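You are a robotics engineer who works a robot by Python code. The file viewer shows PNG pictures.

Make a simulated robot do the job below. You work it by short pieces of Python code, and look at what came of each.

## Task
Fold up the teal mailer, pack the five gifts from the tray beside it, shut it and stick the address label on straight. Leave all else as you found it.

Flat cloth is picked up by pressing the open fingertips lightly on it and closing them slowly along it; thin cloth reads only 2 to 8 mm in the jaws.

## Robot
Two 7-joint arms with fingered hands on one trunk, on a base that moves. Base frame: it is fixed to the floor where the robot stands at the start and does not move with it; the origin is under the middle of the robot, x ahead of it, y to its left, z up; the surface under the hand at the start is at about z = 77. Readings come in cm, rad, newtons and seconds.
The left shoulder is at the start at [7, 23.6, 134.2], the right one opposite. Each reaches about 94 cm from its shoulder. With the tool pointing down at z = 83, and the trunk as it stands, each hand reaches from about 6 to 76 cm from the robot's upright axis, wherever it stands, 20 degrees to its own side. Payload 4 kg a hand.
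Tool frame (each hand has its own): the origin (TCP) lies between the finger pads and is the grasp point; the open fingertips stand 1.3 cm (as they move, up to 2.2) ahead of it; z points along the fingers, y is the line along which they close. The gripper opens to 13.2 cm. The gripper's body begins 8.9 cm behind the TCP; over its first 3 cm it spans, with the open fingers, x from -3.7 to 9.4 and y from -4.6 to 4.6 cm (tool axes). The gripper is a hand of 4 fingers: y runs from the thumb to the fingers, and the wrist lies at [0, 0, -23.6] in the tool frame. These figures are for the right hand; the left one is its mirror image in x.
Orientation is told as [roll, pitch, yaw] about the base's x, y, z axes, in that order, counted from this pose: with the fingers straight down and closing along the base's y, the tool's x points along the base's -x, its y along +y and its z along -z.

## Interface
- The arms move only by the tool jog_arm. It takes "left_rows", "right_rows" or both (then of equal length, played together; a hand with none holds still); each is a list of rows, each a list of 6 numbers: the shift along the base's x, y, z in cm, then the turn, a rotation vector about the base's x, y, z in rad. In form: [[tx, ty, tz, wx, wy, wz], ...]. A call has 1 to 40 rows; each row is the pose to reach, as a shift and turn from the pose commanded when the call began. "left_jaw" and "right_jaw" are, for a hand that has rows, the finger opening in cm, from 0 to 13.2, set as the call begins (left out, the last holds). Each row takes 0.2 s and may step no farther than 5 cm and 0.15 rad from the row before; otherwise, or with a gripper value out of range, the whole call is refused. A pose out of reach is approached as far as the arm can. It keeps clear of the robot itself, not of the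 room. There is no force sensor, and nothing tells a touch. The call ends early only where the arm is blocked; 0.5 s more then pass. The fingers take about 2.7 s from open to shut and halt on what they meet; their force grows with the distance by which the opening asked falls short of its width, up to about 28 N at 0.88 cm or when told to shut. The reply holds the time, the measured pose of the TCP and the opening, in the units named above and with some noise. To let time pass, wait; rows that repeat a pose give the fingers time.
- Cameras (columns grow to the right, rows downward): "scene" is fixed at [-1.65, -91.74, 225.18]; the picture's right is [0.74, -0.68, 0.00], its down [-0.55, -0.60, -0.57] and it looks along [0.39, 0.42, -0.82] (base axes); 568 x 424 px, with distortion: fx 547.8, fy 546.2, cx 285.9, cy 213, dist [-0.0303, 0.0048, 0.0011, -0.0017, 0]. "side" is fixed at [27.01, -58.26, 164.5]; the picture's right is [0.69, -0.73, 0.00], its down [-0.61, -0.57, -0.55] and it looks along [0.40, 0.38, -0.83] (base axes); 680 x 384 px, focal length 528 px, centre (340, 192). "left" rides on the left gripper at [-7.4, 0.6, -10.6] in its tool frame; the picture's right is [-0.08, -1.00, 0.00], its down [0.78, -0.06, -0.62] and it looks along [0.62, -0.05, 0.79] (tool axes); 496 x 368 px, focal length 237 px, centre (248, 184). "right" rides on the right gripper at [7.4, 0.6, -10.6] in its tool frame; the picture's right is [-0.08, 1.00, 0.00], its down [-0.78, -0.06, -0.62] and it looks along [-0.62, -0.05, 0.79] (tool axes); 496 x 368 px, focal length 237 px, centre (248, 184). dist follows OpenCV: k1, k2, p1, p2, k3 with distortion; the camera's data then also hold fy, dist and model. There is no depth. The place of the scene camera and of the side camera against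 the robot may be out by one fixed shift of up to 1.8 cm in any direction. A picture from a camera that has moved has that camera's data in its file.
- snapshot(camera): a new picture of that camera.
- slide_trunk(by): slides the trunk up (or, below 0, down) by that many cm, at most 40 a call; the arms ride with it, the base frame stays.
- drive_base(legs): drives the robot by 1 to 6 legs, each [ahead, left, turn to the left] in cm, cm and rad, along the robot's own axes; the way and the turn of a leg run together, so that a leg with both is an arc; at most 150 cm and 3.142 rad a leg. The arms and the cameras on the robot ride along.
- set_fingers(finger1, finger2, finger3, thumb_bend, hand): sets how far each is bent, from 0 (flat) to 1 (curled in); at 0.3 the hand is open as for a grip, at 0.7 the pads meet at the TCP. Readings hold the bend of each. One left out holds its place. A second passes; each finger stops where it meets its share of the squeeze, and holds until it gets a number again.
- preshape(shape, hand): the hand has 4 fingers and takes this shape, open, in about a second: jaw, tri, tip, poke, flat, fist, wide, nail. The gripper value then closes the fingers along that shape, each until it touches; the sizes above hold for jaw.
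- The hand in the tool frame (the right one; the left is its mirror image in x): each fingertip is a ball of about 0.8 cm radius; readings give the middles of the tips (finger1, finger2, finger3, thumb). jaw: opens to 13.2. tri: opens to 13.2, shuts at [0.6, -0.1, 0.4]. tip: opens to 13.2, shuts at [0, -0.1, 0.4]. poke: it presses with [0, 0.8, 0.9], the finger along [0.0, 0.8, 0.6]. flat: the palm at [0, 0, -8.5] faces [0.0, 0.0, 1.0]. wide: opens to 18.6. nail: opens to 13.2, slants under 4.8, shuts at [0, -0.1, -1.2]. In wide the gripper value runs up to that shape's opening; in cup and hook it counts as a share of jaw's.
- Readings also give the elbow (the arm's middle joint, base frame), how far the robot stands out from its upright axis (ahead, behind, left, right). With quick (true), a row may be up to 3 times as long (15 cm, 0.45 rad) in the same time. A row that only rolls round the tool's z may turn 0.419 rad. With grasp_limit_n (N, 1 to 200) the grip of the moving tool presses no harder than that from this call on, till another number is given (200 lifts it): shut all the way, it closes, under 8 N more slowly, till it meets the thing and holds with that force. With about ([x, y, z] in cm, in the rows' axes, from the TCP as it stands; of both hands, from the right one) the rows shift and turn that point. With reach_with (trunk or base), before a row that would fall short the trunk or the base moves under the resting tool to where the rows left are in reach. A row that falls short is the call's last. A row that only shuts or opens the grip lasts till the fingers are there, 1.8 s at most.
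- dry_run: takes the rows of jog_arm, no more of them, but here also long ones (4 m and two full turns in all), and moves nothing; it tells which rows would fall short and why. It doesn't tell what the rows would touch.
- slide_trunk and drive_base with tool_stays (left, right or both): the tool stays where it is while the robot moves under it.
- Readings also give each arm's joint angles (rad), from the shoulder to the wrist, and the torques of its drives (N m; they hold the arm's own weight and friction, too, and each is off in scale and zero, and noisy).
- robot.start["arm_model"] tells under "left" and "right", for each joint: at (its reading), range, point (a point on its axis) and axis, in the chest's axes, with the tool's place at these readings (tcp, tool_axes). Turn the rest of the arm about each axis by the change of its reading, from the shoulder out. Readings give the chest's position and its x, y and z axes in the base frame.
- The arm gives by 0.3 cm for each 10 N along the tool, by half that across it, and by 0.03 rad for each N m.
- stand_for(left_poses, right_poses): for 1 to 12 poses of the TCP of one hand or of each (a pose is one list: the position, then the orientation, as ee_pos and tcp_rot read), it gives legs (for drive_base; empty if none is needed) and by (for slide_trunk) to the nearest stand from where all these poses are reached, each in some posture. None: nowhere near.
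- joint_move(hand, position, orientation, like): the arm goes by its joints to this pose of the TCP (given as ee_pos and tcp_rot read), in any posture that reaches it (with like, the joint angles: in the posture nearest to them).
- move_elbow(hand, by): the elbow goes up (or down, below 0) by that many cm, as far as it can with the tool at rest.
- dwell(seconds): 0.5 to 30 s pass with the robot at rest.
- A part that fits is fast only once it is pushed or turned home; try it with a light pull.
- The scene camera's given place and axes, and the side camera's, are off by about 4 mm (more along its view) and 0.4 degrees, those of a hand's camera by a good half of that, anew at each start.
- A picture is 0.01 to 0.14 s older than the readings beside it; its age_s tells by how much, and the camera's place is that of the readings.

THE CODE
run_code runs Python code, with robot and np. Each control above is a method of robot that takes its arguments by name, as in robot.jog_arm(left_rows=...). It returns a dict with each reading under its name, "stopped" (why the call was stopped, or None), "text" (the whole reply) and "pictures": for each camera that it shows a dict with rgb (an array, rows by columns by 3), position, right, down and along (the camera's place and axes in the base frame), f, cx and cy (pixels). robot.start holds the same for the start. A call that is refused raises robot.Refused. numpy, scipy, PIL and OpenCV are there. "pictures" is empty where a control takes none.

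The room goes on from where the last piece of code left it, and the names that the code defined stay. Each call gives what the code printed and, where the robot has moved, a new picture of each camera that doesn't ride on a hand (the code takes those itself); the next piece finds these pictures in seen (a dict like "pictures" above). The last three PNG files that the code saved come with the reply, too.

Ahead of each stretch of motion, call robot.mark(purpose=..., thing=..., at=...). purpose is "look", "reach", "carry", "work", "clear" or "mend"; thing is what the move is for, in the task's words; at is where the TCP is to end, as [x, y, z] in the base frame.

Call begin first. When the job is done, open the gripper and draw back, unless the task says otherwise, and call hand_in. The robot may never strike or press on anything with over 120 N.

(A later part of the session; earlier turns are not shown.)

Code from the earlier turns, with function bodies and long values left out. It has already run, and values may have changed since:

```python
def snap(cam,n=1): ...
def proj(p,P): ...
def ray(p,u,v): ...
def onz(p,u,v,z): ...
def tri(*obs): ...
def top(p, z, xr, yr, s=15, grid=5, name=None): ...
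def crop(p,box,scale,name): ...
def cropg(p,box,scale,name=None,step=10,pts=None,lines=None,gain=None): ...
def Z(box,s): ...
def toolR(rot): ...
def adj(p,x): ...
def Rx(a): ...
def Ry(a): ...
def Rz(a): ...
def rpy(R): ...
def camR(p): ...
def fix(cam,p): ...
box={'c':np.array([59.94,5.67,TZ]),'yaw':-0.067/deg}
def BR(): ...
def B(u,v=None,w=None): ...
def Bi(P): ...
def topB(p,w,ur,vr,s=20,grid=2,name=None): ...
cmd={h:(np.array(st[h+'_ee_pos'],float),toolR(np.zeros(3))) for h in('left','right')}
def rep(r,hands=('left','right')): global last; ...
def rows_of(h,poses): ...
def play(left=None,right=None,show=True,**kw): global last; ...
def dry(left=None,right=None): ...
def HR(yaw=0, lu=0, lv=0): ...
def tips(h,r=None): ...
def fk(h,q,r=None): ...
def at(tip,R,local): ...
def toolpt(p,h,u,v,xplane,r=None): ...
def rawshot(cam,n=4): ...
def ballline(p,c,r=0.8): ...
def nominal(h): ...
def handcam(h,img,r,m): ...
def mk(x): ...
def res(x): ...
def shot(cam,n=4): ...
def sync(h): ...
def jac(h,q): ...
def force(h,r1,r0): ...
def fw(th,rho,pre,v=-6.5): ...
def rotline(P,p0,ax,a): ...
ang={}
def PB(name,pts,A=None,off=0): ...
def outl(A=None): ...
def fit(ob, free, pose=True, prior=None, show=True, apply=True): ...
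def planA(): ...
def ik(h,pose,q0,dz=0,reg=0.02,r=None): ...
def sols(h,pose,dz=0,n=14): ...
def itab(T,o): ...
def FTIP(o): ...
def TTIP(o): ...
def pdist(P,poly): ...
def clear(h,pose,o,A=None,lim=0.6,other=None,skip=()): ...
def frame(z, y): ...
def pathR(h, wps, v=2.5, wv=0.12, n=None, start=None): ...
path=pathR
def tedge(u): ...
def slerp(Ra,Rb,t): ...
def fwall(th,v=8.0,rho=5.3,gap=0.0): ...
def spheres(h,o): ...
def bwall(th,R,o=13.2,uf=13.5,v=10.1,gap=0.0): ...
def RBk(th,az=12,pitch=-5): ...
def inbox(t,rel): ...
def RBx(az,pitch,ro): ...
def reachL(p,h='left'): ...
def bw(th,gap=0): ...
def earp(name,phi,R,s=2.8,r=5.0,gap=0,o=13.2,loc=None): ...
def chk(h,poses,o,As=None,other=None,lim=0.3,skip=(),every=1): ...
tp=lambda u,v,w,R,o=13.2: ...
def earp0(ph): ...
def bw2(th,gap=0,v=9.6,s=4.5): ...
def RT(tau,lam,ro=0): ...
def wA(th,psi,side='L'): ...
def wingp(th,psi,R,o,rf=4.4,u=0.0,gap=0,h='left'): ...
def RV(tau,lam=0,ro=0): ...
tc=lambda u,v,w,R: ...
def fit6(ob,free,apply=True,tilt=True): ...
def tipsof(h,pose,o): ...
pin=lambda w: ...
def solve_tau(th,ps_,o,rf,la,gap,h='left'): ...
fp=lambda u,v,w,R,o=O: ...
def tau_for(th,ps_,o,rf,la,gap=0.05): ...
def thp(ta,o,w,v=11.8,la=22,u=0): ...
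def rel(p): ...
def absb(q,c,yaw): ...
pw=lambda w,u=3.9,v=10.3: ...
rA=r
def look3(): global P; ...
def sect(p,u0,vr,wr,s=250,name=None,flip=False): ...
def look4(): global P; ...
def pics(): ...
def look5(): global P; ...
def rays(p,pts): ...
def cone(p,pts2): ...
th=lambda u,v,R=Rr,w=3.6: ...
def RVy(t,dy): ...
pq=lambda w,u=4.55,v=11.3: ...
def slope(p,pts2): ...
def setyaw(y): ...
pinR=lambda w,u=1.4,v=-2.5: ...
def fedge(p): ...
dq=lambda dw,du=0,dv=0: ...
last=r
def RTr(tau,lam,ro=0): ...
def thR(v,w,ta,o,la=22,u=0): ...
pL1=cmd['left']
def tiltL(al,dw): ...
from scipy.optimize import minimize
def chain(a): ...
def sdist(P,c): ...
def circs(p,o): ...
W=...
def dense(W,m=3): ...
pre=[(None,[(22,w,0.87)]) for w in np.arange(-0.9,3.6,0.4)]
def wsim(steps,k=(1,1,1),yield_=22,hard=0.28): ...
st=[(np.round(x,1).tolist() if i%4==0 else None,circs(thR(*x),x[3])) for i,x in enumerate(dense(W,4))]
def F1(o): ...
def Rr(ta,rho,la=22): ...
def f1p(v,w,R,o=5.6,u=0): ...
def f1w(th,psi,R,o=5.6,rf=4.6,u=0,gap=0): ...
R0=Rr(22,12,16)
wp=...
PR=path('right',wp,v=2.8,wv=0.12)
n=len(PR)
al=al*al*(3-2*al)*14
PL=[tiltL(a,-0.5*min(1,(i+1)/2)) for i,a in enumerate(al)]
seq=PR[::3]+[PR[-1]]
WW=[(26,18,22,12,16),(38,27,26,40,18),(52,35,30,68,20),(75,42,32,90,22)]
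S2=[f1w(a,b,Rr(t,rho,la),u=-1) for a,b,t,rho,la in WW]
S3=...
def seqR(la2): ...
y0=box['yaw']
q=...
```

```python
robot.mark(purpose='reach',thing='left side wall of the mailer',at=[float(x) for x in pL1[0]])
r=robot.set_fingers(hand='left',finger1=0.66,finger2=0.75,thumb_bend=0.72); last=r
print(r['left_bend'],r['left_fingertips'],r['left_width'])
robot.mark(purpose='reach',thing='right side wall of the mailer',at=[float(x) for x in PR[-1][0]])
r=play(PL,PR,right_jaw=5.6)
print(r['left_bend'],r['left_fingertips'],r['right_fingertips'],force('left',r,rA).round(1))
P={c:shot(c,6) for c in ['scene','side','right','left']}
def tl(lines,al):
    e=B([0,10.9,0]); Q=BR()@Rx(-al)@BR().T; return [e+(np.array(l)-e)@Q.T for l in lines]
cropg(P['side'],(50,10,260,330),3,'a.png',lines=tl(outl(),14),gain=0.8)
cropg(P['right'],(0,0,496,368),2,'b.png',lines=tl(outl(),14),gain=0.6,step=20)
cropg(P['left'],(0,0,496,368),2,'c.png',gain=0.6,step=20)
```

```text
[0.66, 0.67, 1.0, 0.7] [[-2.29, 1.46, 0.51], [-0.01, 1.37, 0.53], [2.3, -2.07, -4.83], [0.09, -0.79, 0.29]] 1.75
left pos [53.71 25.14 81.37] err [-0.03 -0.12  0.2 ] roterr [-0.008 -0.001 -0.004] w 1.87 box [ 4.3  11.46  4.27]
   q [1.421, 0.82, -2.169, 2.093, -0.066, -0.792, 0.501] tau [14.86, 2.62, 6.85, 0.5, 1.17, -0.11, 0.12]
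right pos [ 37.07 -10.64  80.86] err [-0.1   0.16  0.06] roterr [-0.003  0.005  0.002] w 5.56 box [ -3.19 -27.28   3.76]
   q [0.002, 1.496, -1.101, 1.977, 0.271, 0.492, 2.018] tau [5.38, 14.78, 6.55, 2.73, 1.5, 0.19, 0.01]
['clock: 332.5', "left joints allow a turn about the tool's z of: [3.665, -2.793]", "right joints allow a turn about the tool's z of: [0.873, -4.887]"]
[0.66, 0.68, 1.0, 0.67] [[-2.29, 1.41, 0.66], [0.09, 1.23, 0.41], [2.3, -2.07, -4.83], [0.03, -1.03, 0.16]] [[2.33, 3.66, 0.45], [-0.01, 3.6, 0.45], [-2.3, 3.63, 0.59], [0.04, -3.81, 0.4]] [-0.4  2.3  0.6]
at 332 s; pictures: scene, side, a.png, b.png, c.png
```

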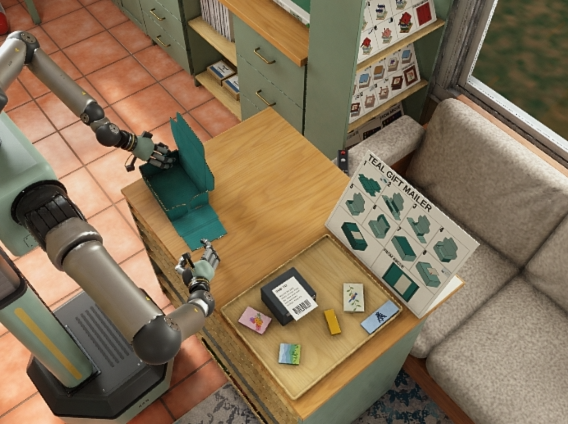

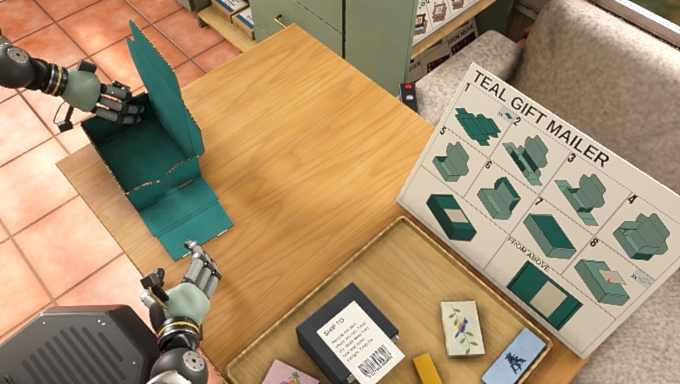

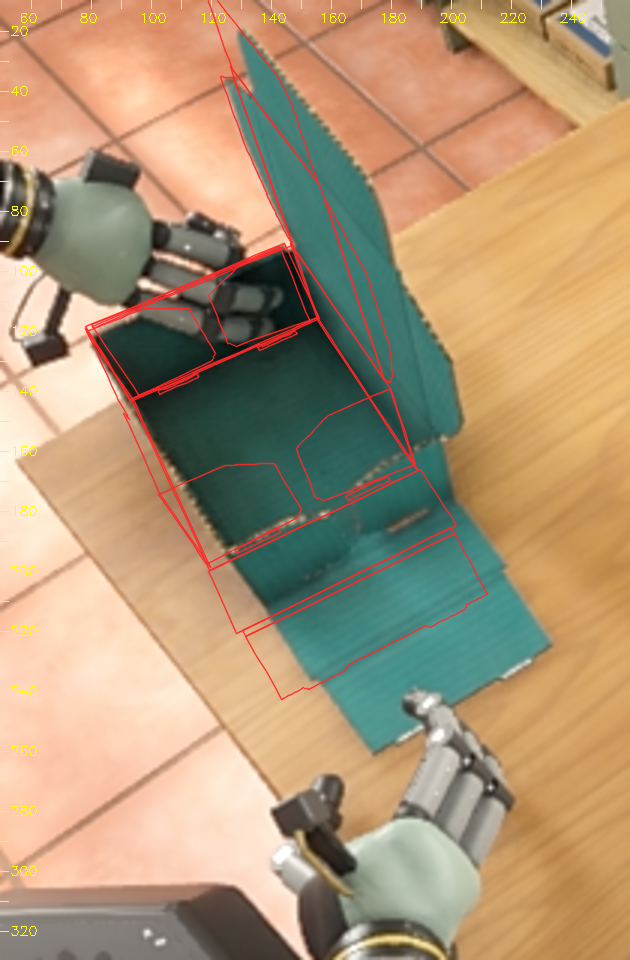

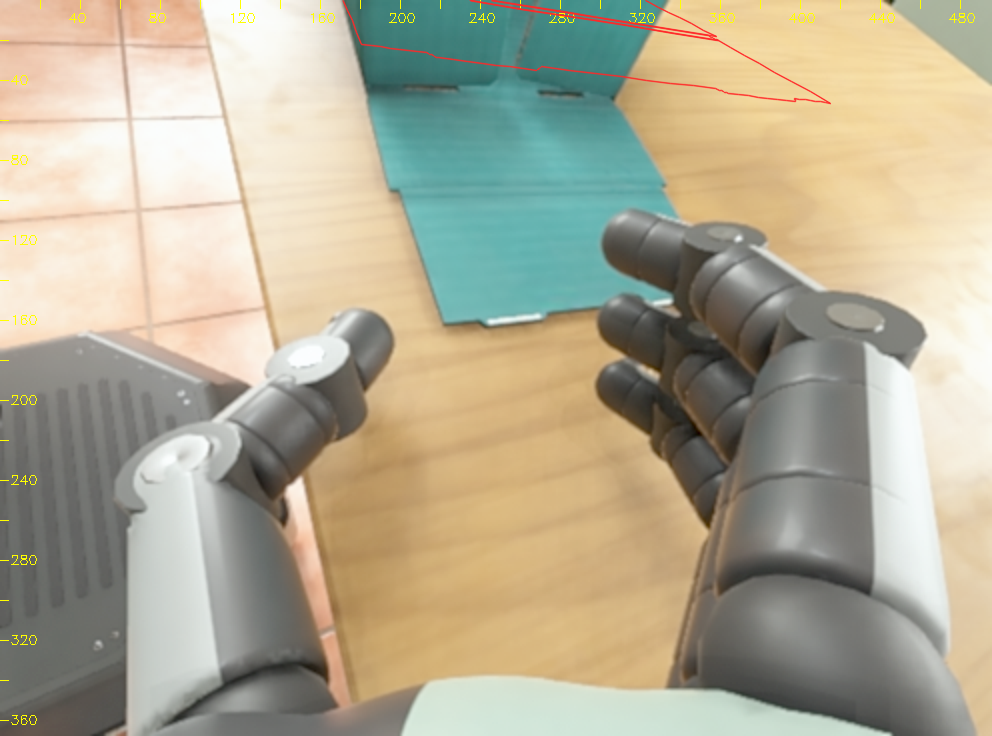

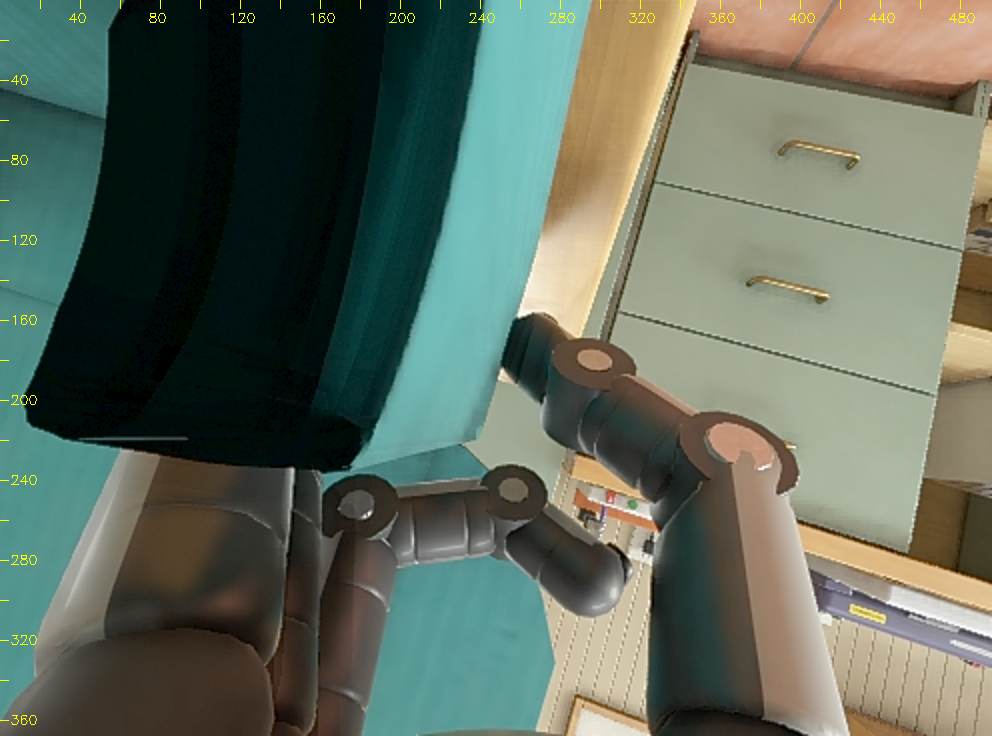

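```python
zs=Z((50,10),3); zr=Z((0,0),2)
S_,R_=P['side'],P['right']
ob=[(S_,zs(552,646),'iR',[(6.3,-24.25)]),(S_,zs(373,754),'iR',[(-6.3,-24.25)]),(S_,zs(507,570),'oR',[(7.03,-17.35)]),(S_,zs(308,678),'oR',[(-7.03,-17.35)]),
(R_,zr(444,324),'iR',[(-6.3,-24.25)]),(R_,zr(389,190),'oR',[(-7.03,-17.35)]),(R_,zr(667,186),'oR',[(7.03,-17.35)]),(R_,zr(368,92),'oR',[(-7.03,-10.8)]),(R_,zr(614,99),'oR',[(7.03,-10.8)]),
(S_,zs(227,553),'F',[(-13.5,-10.5)]),(S_,zs(94,335),'F',[(-13.5,10.5)]),(S_,zs(444,437),'Bk',[(13.45,-10.5)])]
c_,R__=fit6(ob,['F','Bk','oR'],apply=False,tilt=True)
fit6(ob,['F','Bk'],apply=True,tilt=False)
print(tedge(-7),tedge(7),np.round(Bi(tips('left')),2), np.round(Bi(tips('right')),2))
cropg(P['side'],(50,10,260,330),3,'a.png',lines=outl(),gain=0.8)
cropg(P['right'],(150,0,400,190),4,'b.png',lines=outl(),gain=0.6,step=20)
cropg(P['scene'],(115,105,245,265),6,'c.png',lines=outl(),gain=0.8)
```

```text
c [47.86 15.54 77.36] yaw -9.96 roll,pitch [ 1.9 -0.8] {'F': 88.3, 'Bk': 82.6, 'oR': 0.5} res [ 0.3  0.2  0.5  0.8  0.3 -1.3  1.4  1.3 -1.1 -0.4  0.6 -0.3 -1.2 -1.  -0.5 -0.5  2.1  1.5  1.   0.2 -0.5  0.6 -0.1 -0.2]
c [47.61 15.31 77.1 ] yaw -9.64 roll,pitch [ 0. -0.] {'F': 88.6, 'Bk': 82.1} res [ 0.3  0.3  0.2  1.   0.3 -0.7  1.1  1.8 -0.1 -0.8  0.1 -1.2 -0.2 -0.8 -1.6 -0.6  1.8  2.6  0.7  0.1  0.   2.9 -0.  -0.1]
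11.754932646971044 13.171636556373723 [[ 3.1   8.9   2.61]
 [ 4.65  9.45  4.36]
 [ 2.78 14.07  8.64]
 [ 4.55 11.68  3.92]] [[ -2.89 -26.82   6.72]
 [ -2.56 -27.82   4.63]
 [ -2.11 -28.71   2.56]
 [ -9.45 -26.07   2.54]]
at 332 s; pictures: a.png, b.png, c.png
```

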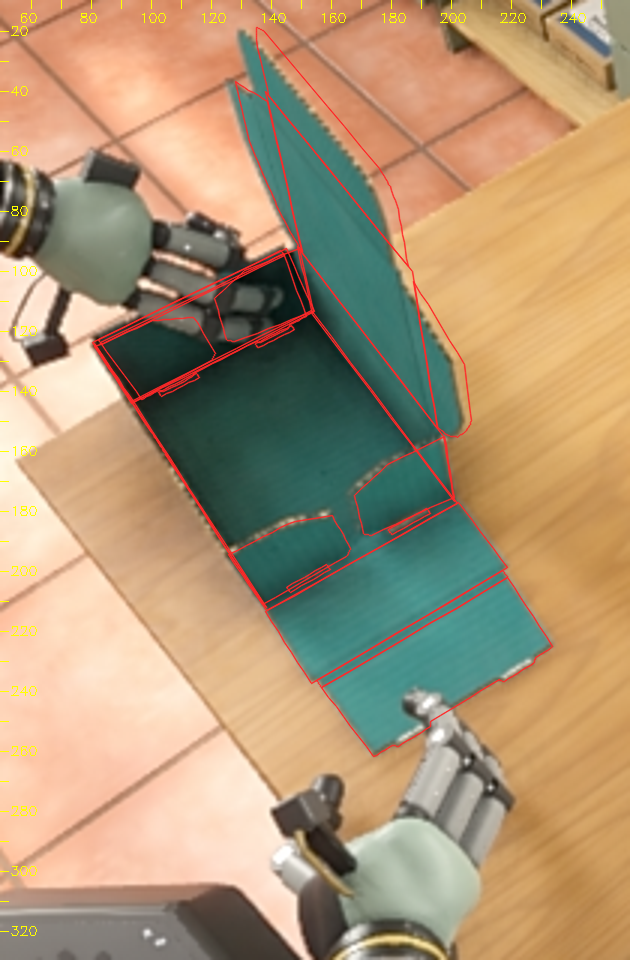

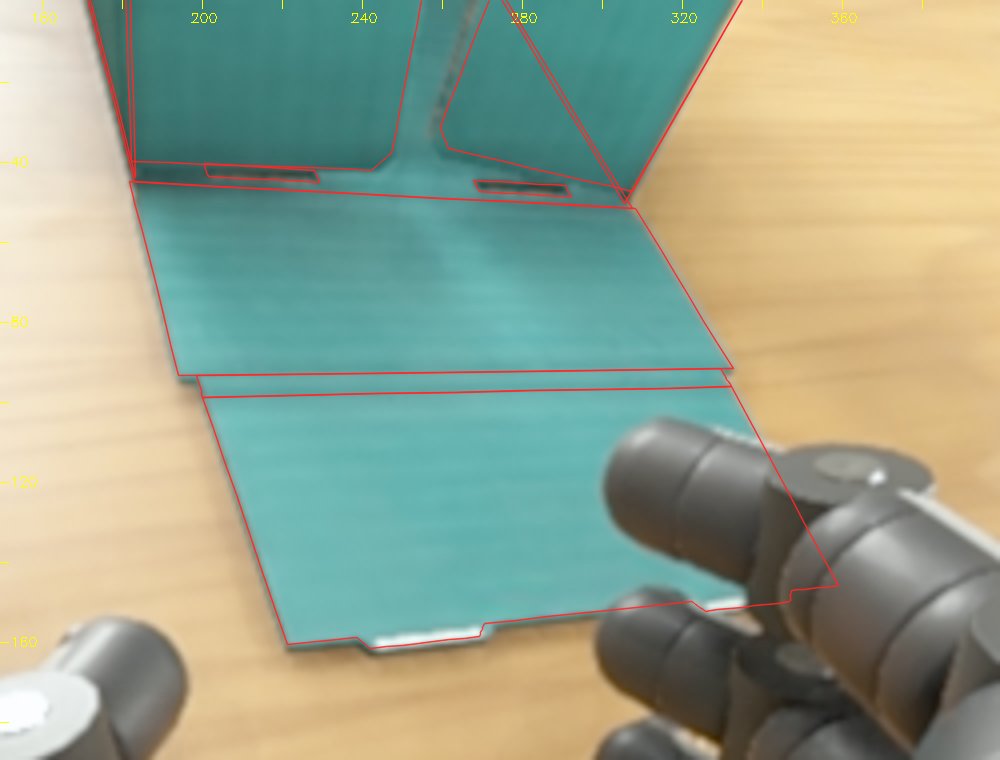

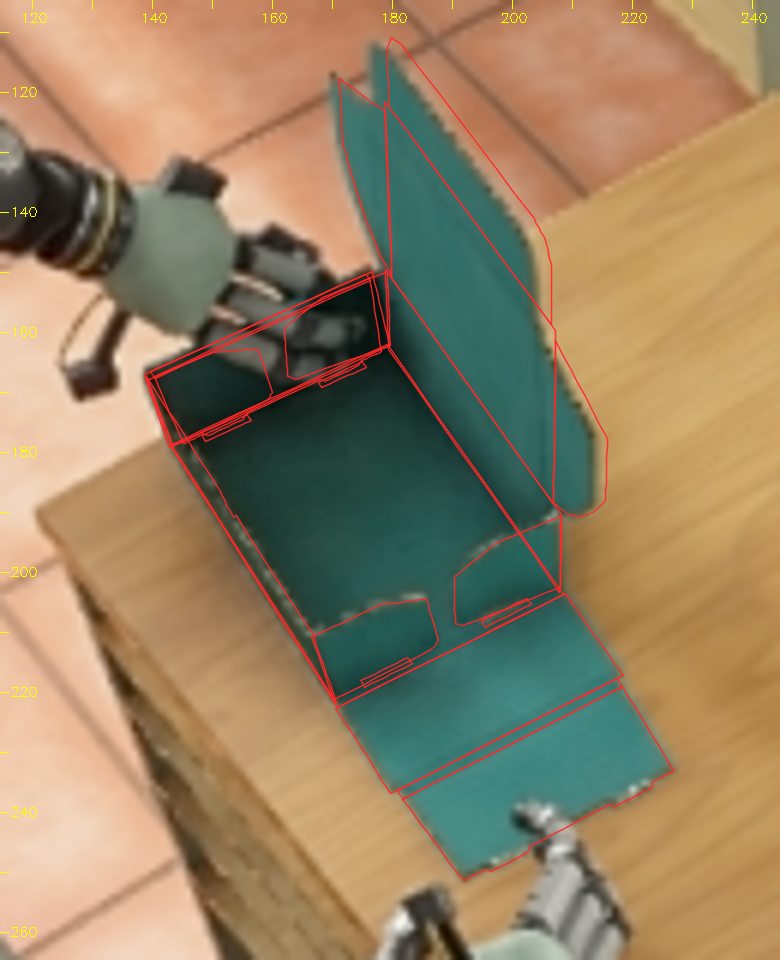

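```python
ang['lid']=3.5
r0L=last
pL1=(np.array(last['left_ee_pos'])+[0,0,-0.7],cmd['left'][1])
PL=[(cmd['left'][0]+(pL1[0]+[0,0,-0.85]-cmd['left'][0])*s,pL1[1]) for s in (0.4,0.8,1.0)]
s=np.arange(1,7)/6; s=s*s*(3-2*s)
PL+=[tiltL(14*x,-0.85) for x in s]
dry(PL,None)
robot.mark(purpose='work',thing='tip the mailer to lift its right side wall off the table',at=[float(x) for x in PL[-1][0]])
r=play(PL,None)
print(r['left_bend'],r['left_fingertips'],force('left',r,r0L).round(1))
P={c:shot(c,6) for c in ['scene','side','right','left']}
cropg(P['side'],(50,10,260,330),3,'a.png',lines=tl(outl(),14),gain=0.8)
cropg(P['right'],(0,0,496,368),2,'b.png',lines=tl(outl(),14),gain=0.6,step=20)
cropg(P['left'],(0,0,496,368),2,'c.png',gain=0.6,step=20)
```

```text
every row is in reach
left fingertips at the last pose, as now bent (base frame): [[52.2, 24.1, 78.6], [53.9, 24.8, 80.1], [53.1, 30.5, 83.2], [54.1, 26.8, 79.3]]
left pos [53.91 25.72 80.17] err [ 0.05 -0.28  0.41] roterr [-0.007 -0.003 -0.002] w 1.74 box [ 4.47 11.32  3.07]
   q [1.276, 0.929, -2.119, 2.011, 0.148, -0.511, 0.419] tau [11.47, 4.6, 4.71, -0.36, -0.52, -0.48, 0.11]
['clock: 334.5', "left joints allow a turn about the tool's z of: [3.491, -2.793]"]
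[0.66, 0.67, 1.0, 0.68] [[-2.29, 1.41, 0.66], [0.02, 1.45, 0.48], [2.3, -2.07, -4.83], [-0.03, -0.81, -0.05]] [ 3.1 -3.3  3.6]
at 334 s; pictures: scene, side, a.png, b.png, c.png
```

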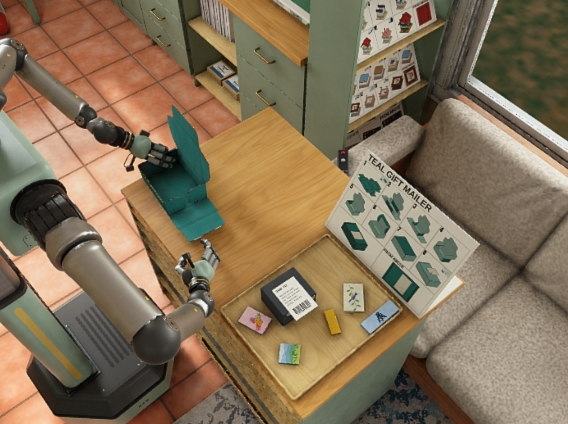

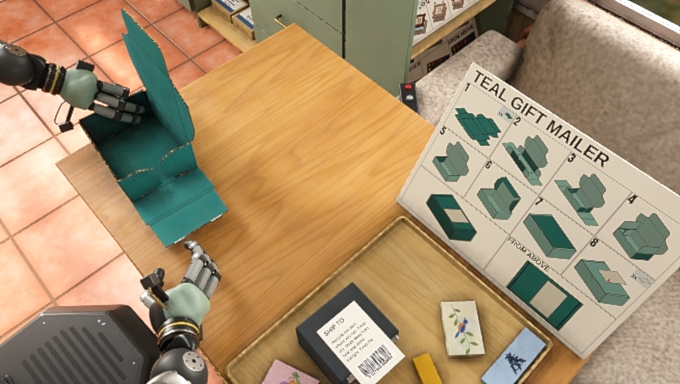

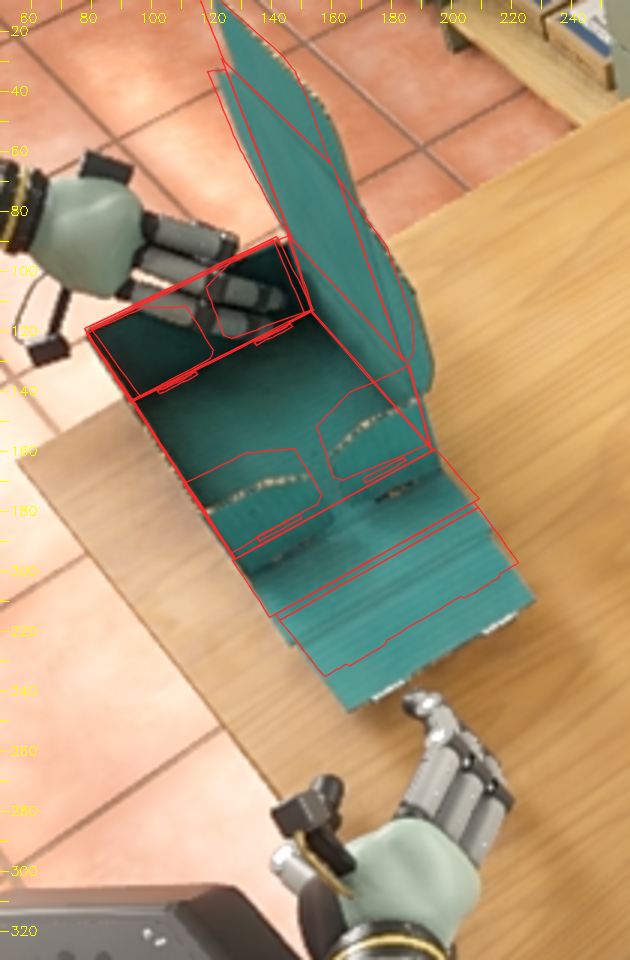

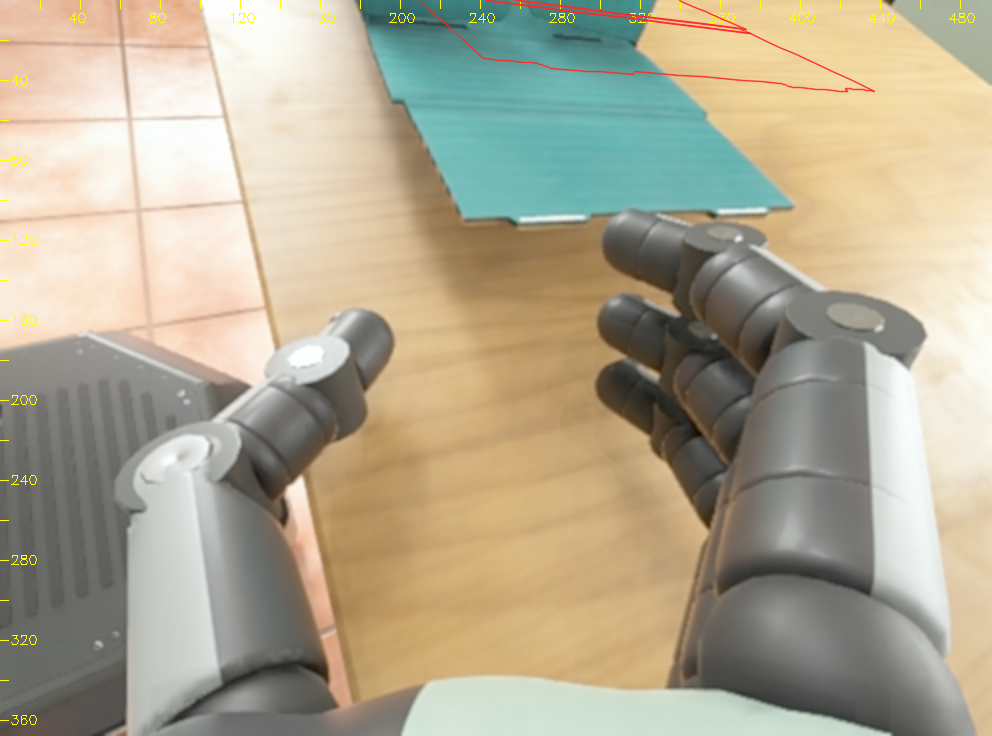

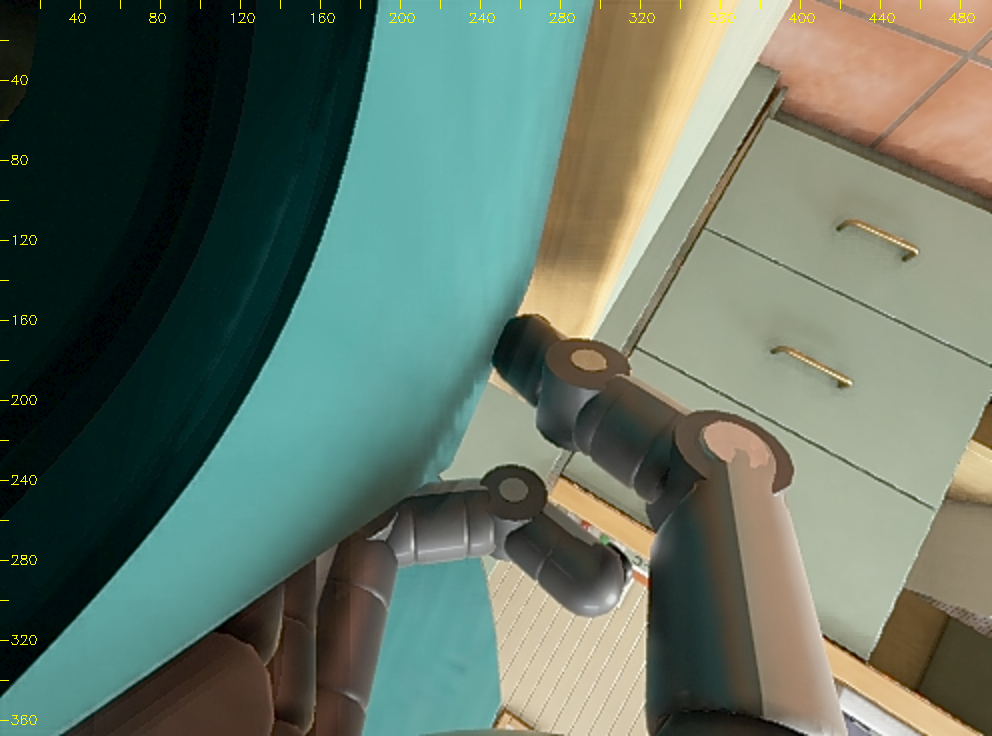

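```python
S_,R_=P['side'],P['right']
ob=[(S_,zs(535,600),'iR',[(6.3,-24.25)]),(S_,zs(348,712),'iR',[(-6.3,-24.25)]),(S_,zs(493,530),'oR',[(7.03,-17.35)]),(S_,zs(289,645),'oR',[(-7.03,-17.35)]),
(R_,zr(464,219),'iR',[(-6.3,-24.25)]),(R_,zr(794,206),'iR',[(6.3,-24.25)]),(R_,zr(392,100),'oR',[(-7.03,-17.35)]),(R_,zr(707,114),'oR',[(7.03,-17.35)]),(R_,zr(365,24),'oR',[(-7.03,-10.8)]),(R_,zr(636,45),'oR',[(7.03,-10.8)]),
(S_,zs(206,512),'F',[(-13.5,-10.5)]),(S_,zs(88,333),'F',[(-13.5,10.5)]),(S_,zs(421,397),'Bk',[(13.45,-10.5)])]
c_,R__=fit6(ob,['F','Bk','oR','sR'],apply=False,tilt=True)
print(Bi(tri((S_,*zs(535,600)),(R_,*zr(794,206)))[0]),Bi(tri((S_,*zs(348,712)),(R_,*zr(464,219)))[0]))
print(Bi(c_+np.array([[-7,10.9,0],[7,10.9,0]])@R__.T),np.round(Bi(tips('left')),2))
```

```text
c [47.7  15.57 78.56] yaw -9.52 roll,pitch [-7.3 -0.6] {'F': 89.5, 'Bk': 83.6, 'oR': -0.6, 'sR': 1.4} res [ 0.6  0.9  0.9  1.5  0.3  0.5  1.   1.8 -0.  -0.4 -1.3 -1.1  0.4 -0.  -0.5 -1.2 -0.3 -0.7  1.9  0.7  0.3  0.9  0.3  0.3  0.2  0.4]
[  6.4   -23.72    4.895] [ -6.121 -23.303   4.336]
[[-6.98  11.066  0.013]
 [ 7.019 11.114  0.157]] [[ 3.21  9.15  1.89]
 [ 4.74  9.87  3.48]
 [ 2.87 15.63  6.5 ]
 [ 4.45 12.04  2.7 ]]
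at 334 s; pictures: none, as the robot has not moved
```

```python
PL=[tiltL(x,-0.85) for x in (16,19,21)]
robot.mark(purpose='work',thing='tip the mailer to lift its right side wall off the table',at=[float(x) for x in PL[-1][0]])
r=play(PL,None)
print(r['left_bend'],r['left_fingertips'],force('left',r,r0L).round(1))
P={c:shot(c,6) for c in ['scene','side','right']}
cropg(P['side'],(50,0,260,320),3,'a.png',lines=tl(outl(),14),gain=0.8)
cropg(P['right'],(0,0,496,368),2,'b.png',lines=tl(outl(),14),gain=0.6,step=20)
```

```text
left pos [54.11 26.24 80.04] err [ 0.18 -0.17  0.39] roterr [-0.009 -0.006 -0.002] w 1.74 box [ 4.58 11.87  2.94]
   q [1.232, 0.965, -2.11, 1.965, 0.223, -0.361, 0.442] tau [11.24, 4.8, 5.2, 0.19, -0.06, -0.26, 0.15]
['clock: 335.3', "left joints allow a turn about the tool's z of: [3.491, -2.618]"]
[0.66, 0.67, 1.0, 0.68] [[-2.29, 1.41, 0.66], [0.02, 1.45, 0.48], [2.3, -2.07, -4.83], [-0.03, -0.81, -0.05]] [ 4.8 -3.9  0.9]
at 335 s; pictures: scene, side, a.png, b.png
```

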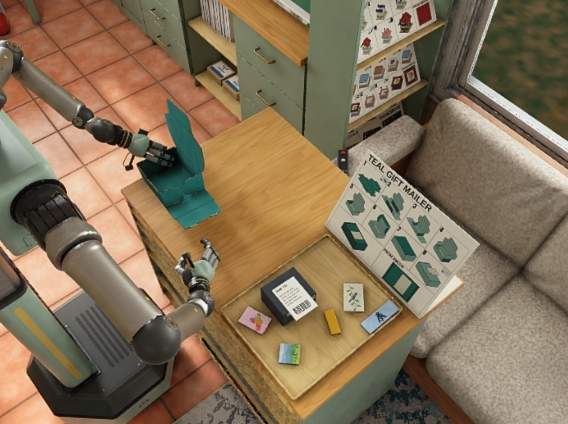

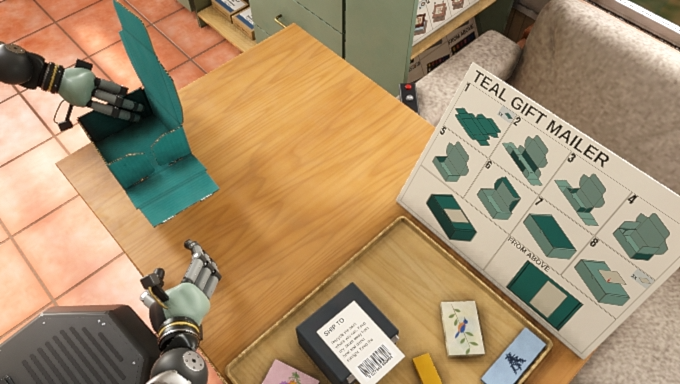

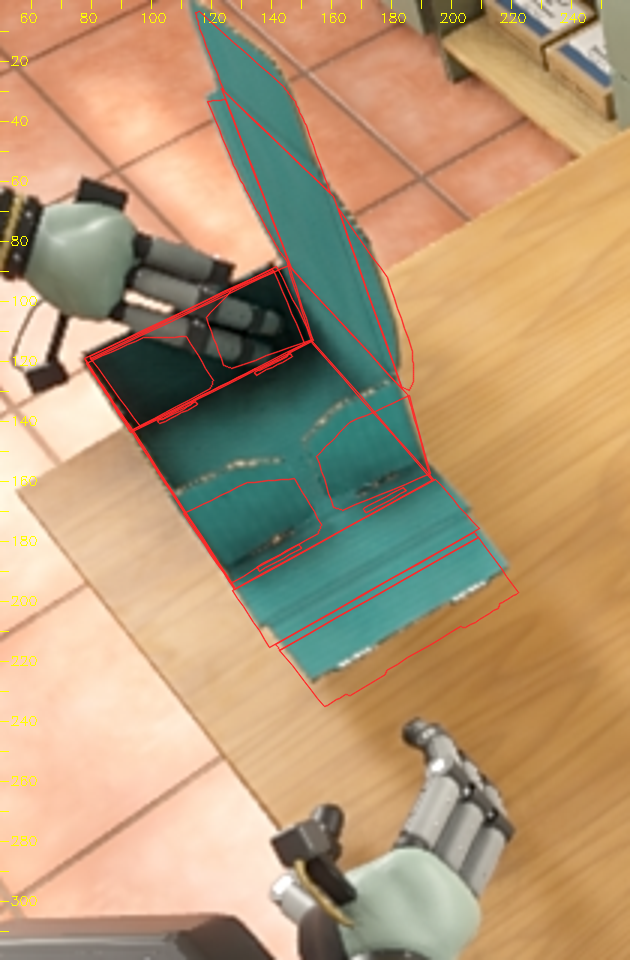

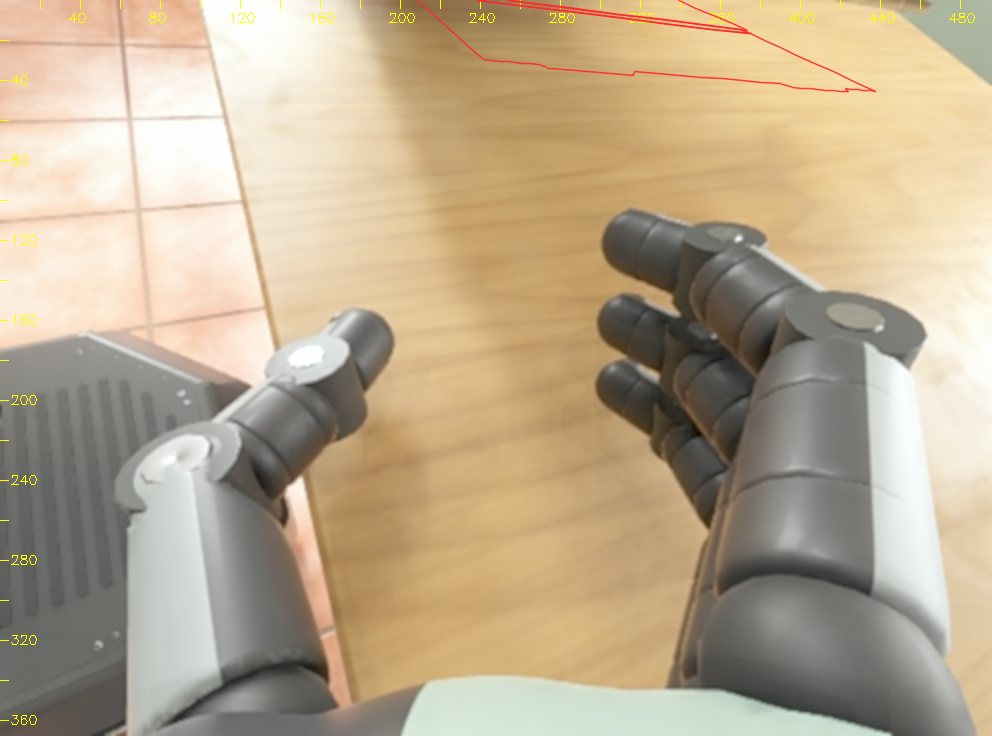

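```python
box['c']=box['c']+BR()@np.array([0,0.12,0])
WW=[(38,27,26,45,18),(55,36,30,76,21)]
wp=[f1p(-21.6,7.4,Rr(22,18,14),u=-0.8)]+[f1w(a,b,Rr(t,rho,la),u=-0.7) for a,b,t,rho,la in WW]
for p in wp: print(tipsof('right',p,5.6)[0].round(1).tolist())
PR=path('right',wp,v=1.6,wv=0.10); n=len(PR); print(n)
print([tipsof('right',p,5.6)[0][0].round(1).tolist() for p in PR])
s=np.clip((np.arange(1,n+1)-4)/7,0,1); s=s*s*(3-2*s)
PL=[tiltL(21-23*x,-0.85-0.1*x) for x in s]
chk('right',PR,5.6,lim=0.8,every=2,skip=('iR','sR','oR'))
dry(PL,PR)
robot.mark(purpose='work',thing='fold up the right side wall of the mailer',at=[float(x) for x in PR[-1][0]])
r=play(PL,PR)
print(r['left_bend'],r['left_fingertips'],force('left',r,r0L).round(1))
P={c:shot(c,6) for c in ['scene','side','right']}
A=wA(55,36,'R')
cropg(P['side'],(50,0,260,320),3,'a.png',lines=outl(A),gain=0.8)
cropg(P['right'],(0,0,496,368),2,'b.png',lines=outl(A),gain=0.6,step=20)
cropg(P['scene'],(115,105,245,265),6,'c.png',lines=outl(A),gain=0.8)
```

```text
[[-0.8, -21.6, 7.4], [-0.1, -22.6, 5.4], [0.6, -23.6, 3.5], [-6.9, -22.0, 2.7]]
[[-0.7, -19.1, 8.4], [0.8, -20.3, 7.2], [2.4, -21.5, 6.0], [-4.1, -21.2, 1.9]]
[[-0.7, -15.6, 10.7], [1.4, -16.5, 10.6], [3.5, -17.5, 10.6], [-0.3, -19.6, 4.2]]
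17
[[-2.7, -26.6, 6.7], [-2.2, -25.3, 6.8], [-1.6, -23.6, 7.0], [-1.1, -22.2, 7.3], [-0.7, -21.4, 7.5], [-0.5, -20.9, 7.7], [-0.5, -20.4, 7.9], [-0.6, -20.0, 8.1], [-0.7, -19.6, 8.3], [-0.7, -19.1, 8.5], [-0.7, -18.6, 8.7], [-0.7, -18.0, 9.0], [-0.7, -17.4, 9.4], [-0.7, -16.8, 9.8], [-0.7, -16.1, 10.3], [-0.7, -15.7, 10.6], [-0.7, -15.6, 10.7]]
0 [ -5.7 -27.2   3.7] {}
2 [ -4.5 -24.4   4. ] {}
4 [ -3.4 -22.6   4.3] {}
6 [ -2.7 -21.9   4.5] {}
8 [ -2.  -21.4   4.7] {}
10 [ -1.3 -20.7   5.1] {}
12 [ -0.6 -19.9   5.9] {}
14 [  0.1 -18.9   7.1] {}
16 [  0.4 -18.4   7.7] {}
every row is in reach
left fingertips at the last pose, as now bent (base frame): [[52.1, 23.5, 78.0], [53.7, 23.6, 79.8], [52.7, 28.5, 84.2], [53.9, 25.8, 79.6]]
right fingertips at the last pose, as now bent (base frame): [[44.3, 0.2, 87.8], [46.2, -1.1, 87.7], [48.1, -2.4, 87.6], [44.0, -3.9, 81.2]]
left pos [53.73 25.06 80.21] err [0.04 0.04 0.5 ] roterr [-0.018 -0.003  0.001] w 1.8 box [ 4.4  10.52  3.11]
   q [1.335, 0.817, -2.103, 2.065, -0.063, -0.822, 0.435] tau [10.22, 0.54, 4.28, 0.65, -1.13, 0.54, 0.06]
right pos [44.89 -2.72 84.85] err [-0.04  0.09  0.03] roterr [-0.002  0.008  0.   ] w 5.59 box [  0.33 -18.35   7.75]
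   q [0.279, 1.361, -1.025, 2.131, -0.091, 0.084, 0.925] tau [7.75, 11.35, 8.92, 3.75, 1.77, 0.31, 0.06]
['clock: 339.0', "left joints allow a turn about the tool's z of: [3.665, -4.189]", "right joints allow a turn about the tool's z of: [2.094, -3.84]"]
[0.66, 0.67, 1.0, 0.68] [[-2.29, 1.41, 0.66], [-0.04, 1.22, 0.33], [2.36, -2.28, -5.06], [-0.02, -0.94, 0.12]] [1.2 2.3 9.9]
at 339 s; pictures: scene, side, a.png, b.png, c.png
```

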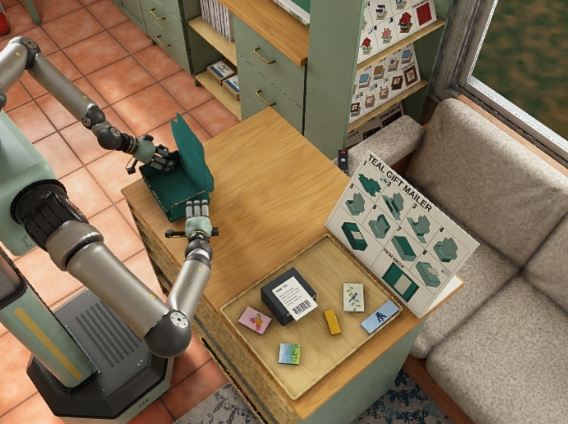

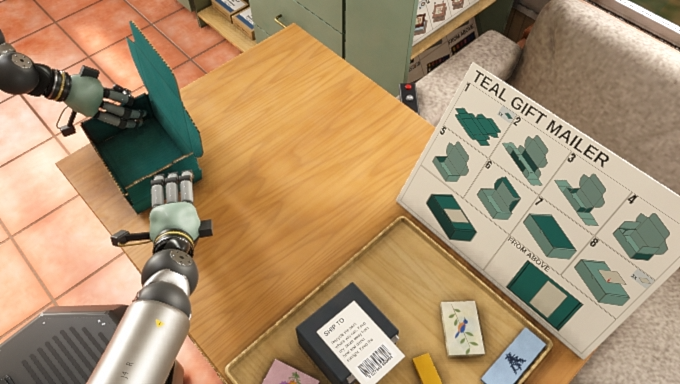

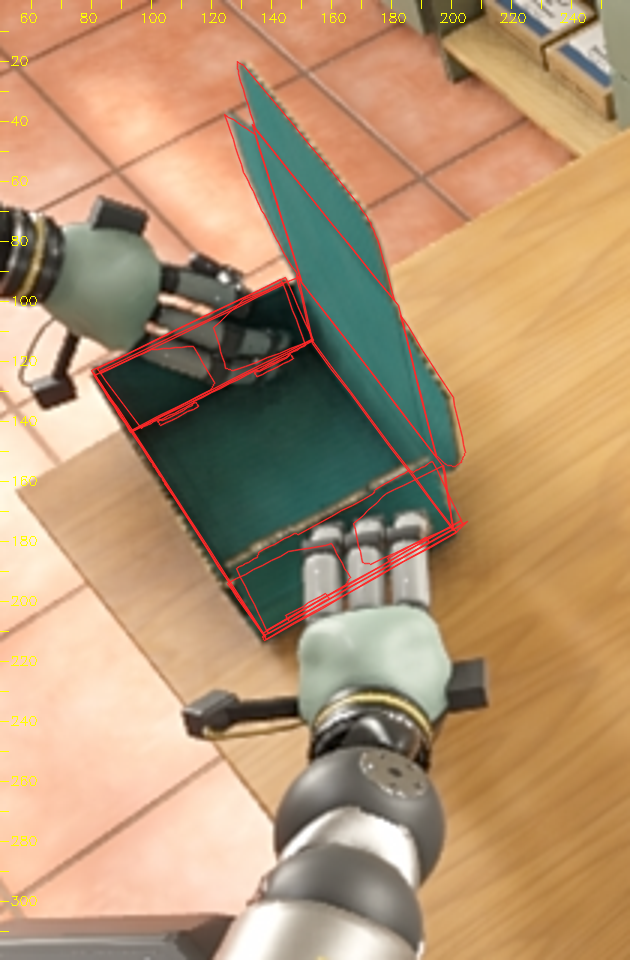

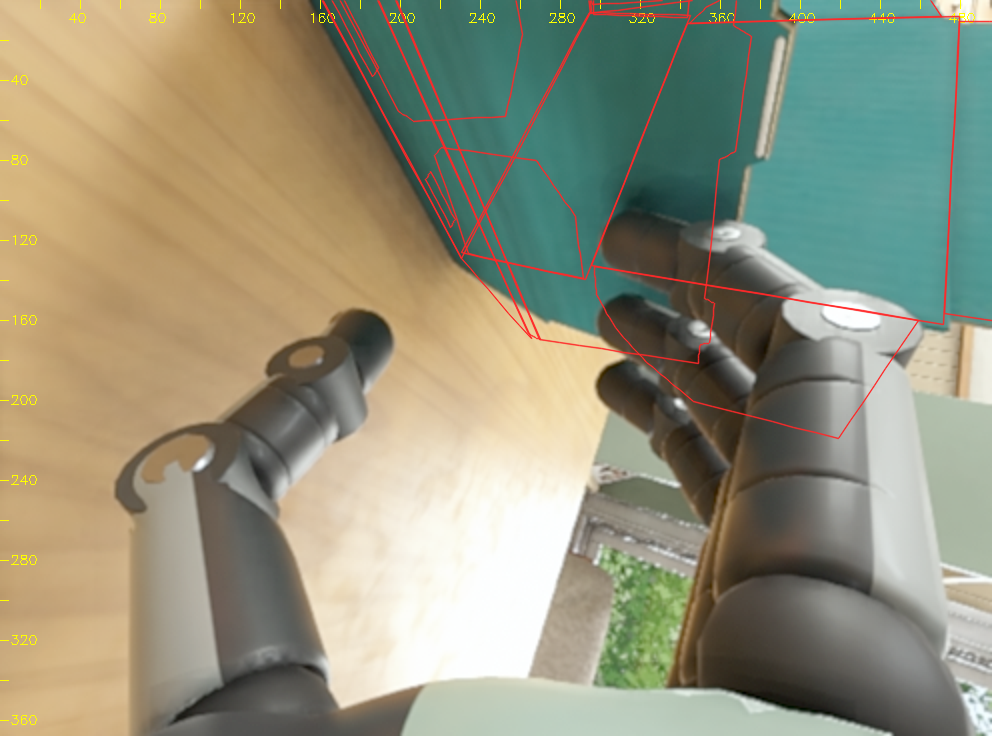

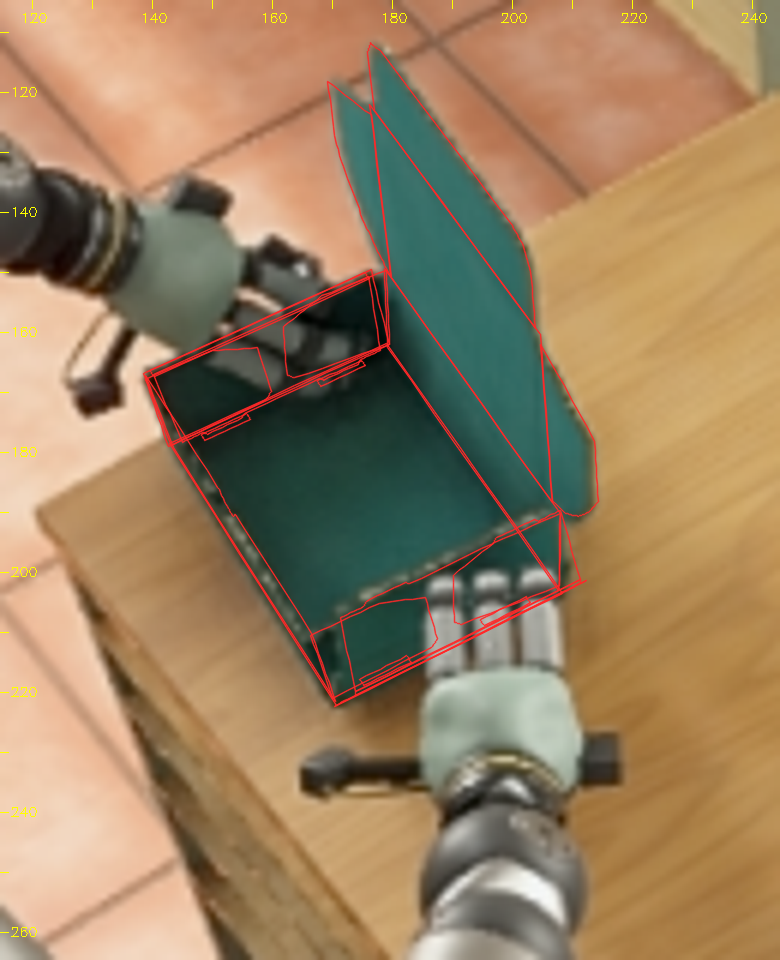

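```python
def solve_psi(p,o,th=90):
    T,rr=tipsof('right',p,o); out=[]
    for psi in np.arange(0,181,1.):
        Pc=chain([th,psi/2,psi/2]); d=[sdist(Pc,np.array([-T[i,1],T[i,2]])) for i in range(3)]
        if min(x[0] for x in d)>0.9: return psi,[(round(x[0]-0.9,1),round(x[2],1)) for x in d]
    return 180,None
steps=[(wingp(75,42,RTr(32,22),5.6,4.6,u=1.0,h='right'),5.6),(wingp(90,60,RTr(39,24),5.6,4.6,u=1.0,h='right'),5.6),(wingp(90,94,RTr(56,29),5.6,4.4,u=1.2,h='right'),5.6)]
steps+=[(thR(-11.85,w,t,o,la,u),o) for t,o,w,la,u in [(67,5.0,5.0,32,1.4),(77,4.4,5.0,34,1.6),(86,3.6,4.9,35,1.8),(93,2.6,4.6,36,2.0)]]
for p,o in steps:
    ps_,inf=solve_psi(p,o); T=tipsof('right',p,o)[0]
    print(ps_,inf,T[[0,3]].round(1).tolist(),clear('right',p,o,wA(90,ps_,'R'),0.7))
print('left as done')
for t,o,w in [(68,5.0,4.9),(78,4.4,4.8),(87,3.6,4.6),(94,2.6,4.2)]:
    p=thR(-11.8,w,t,o); print(solve_psi(p,o))
PR=path('right',[s[0] for s in steps],v=1.5,wv=0.1); dry(None,PR)
```

```text
7.0 [(0.0, 4.1), (0.8, 4.5), (1.6, 4.9)] [[-1.1, -11.2, 11.5], [1.0, -15.9, 5.8]] {'f1dist/iR': 0.27, 'f1tip/iR': 0.03}
60.0 [(0.0, 4.9), (0.9, 4.6), (1.8, 4.3)] [[-1.1, -6.7, 10.5], [1.0, -12.1, 5.4]] {'thtip/eBR': 0.62, 'thtip/oR': 0.31, 'f1dist/iR': 0.49, 'f1tip/iR': 0.0}
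94.0 [(0.0, 5.1), (0.9, 4.4), (1.8, 3.7)] [[-0.8, -5.2, 7.7], [1.1, -12.0, 4.5]] {'thtip/eBR': 0.49, 'thdist/oR': 0.52, 'thtip/oR': 0.19, 'f1dist/iR': 0.49, 'f1tip/iR': 0.0}
107.0 [(0.0, 5.1), (1.0, 4.3), (1.9, 3.5)] [[-0.5, -5.1, 6.4], [1.4, -11.9, 5.0]] {'thdist/eBR': 0.66, 'thtip/eBR': 0.38, 'thdist/oR': 0.36, 'thtip/oR': 0.08, 'f1dist/iR': 0.5, 'f1tip/iR': 0.01}
123.0 [(0.0, 5.0), (0.9, 4.0), (1.8, 3.1)] [[-0.3, -5.6, 5.1], [1.6, -11.9, 5.0]] {'thdist/eBR': 0.62, 'thtip/eBR': 0.38, 'thdist/oR': 0.32, 'thtip/oR': 0.08, 'f1dist/iR': 0.5, 'f1tip/iR': 0.03}
140.0 [(0.1, 4.7), (0.8, 3.6), (1.6, 2.6)] [[-0.0, -6.4, 3.9], [1.8, -11.9, 4.9]] {'thdist/eBR': 0.59, 'thtip/eBR': 0.38, 'thdist/oR': 0.29, 'thtip/oR': 0.08, 'f1dist/iR': 0.51, 'f1tip/iR': 0.05}
158.0 [(0.1, 4.5), (0.6, 3.3), (1.2, 2.1)] [[0.2, -7.6, 3.0], [2.0, -11.9, 4.6]] {'thdist/eBR': 0.57, 'thtip/eBR': 0.38, 'thdist/oR': 0.27, 'thtip/oR': 0.08, 'f1dist/iR': 0.5, 'f1tip/iR': 0.05, 'f2tip/iR': 0.62}
left as done
(106.0, [(0.0, 5.0), (0.7, 4.5), (1.4, 4.0)])
(122.0, [(0.0, 4.9), (0.6, 4.3), (1.2, 3.7)])
(139.0, [(0.0, 4.7), (0.5, 4.0), (1.1, 3.3)])
(157.0, [(0.0, 4.6), (0.4, 3.8), (0.8, 3.0)])
every row is in reach
right fingertips at the last pose, as now bent (base frame): [[46.8, 9.3, 79.9], [48.7, 9.2, 81.3], [50.5, 8.9, 82.6], [47.3, 1.9, 81.8]]
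at 339 s; pictures: scene, side
```

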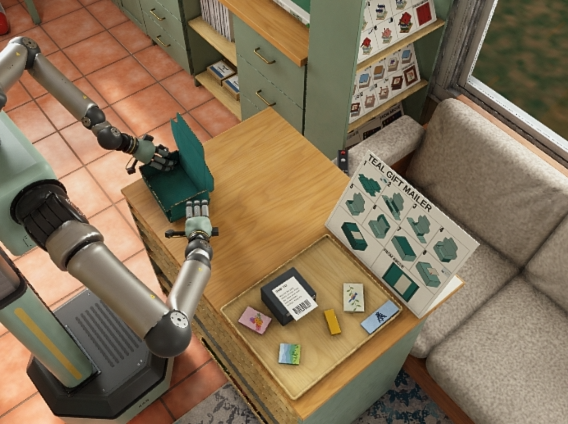

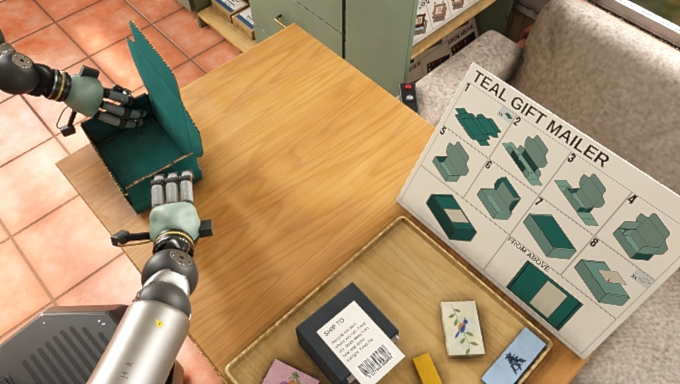

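```python
PR=path('right',[s[0] for s in steps[:3]],v=1.5,wv=0.1); print(len(PR))
robot.mark(purpose='work',thing='fold up the right side wall of the mailer',at=[float(x) for x in PR[-1][0]])
r=play(None,PR)
print(r['left_bend'],r['right_fingertips'],force('left',r,r0L).round(1))
P={c:shot(c,6) for c in ['scene','side','right']}
A=wA(90,94,'R')
cropg(P['side'],(60,80,240,260),5,'a.png',lines=outl(A),gain=0.8)
cropg(P['right'],(0,0,496,368),2,'b.png',lines=outl(A),gain=0.6,step=20)
cropg(P['scene'],(125,135,235,245),8,'c.png',lines=outl(A),gain=0.8)
```

```text
11
right pos [47.01  6.36 84.3 ] err [-0.04  0.01  0.24] roterr [-0.003  0.002  0.004] w 5.78 box [ 0.9  -9.04  7.2 ]
   q [0.593, 0.951, -1.103, 2.283, -0.621, -0.836, 0.827] tau [10.22, 3.97, 7.17, 3.5, 1.19, -0.01, -0.02]
['clock: 341.6', "right joints allow a turn about the tool's z of: [2.793, -4.014]"]
[0.66, 0.67, 1.0, 0.68] [[2.31, 3.85, 0.42], [-0.01, 3.6, 0.45], [-2.3, 3.63, 0.59], [0.05, -3.9, 0.3]] [3.4 0.7 7.6]
at 342 s; pictures: scene, side, a.png, b.png, c.png
```

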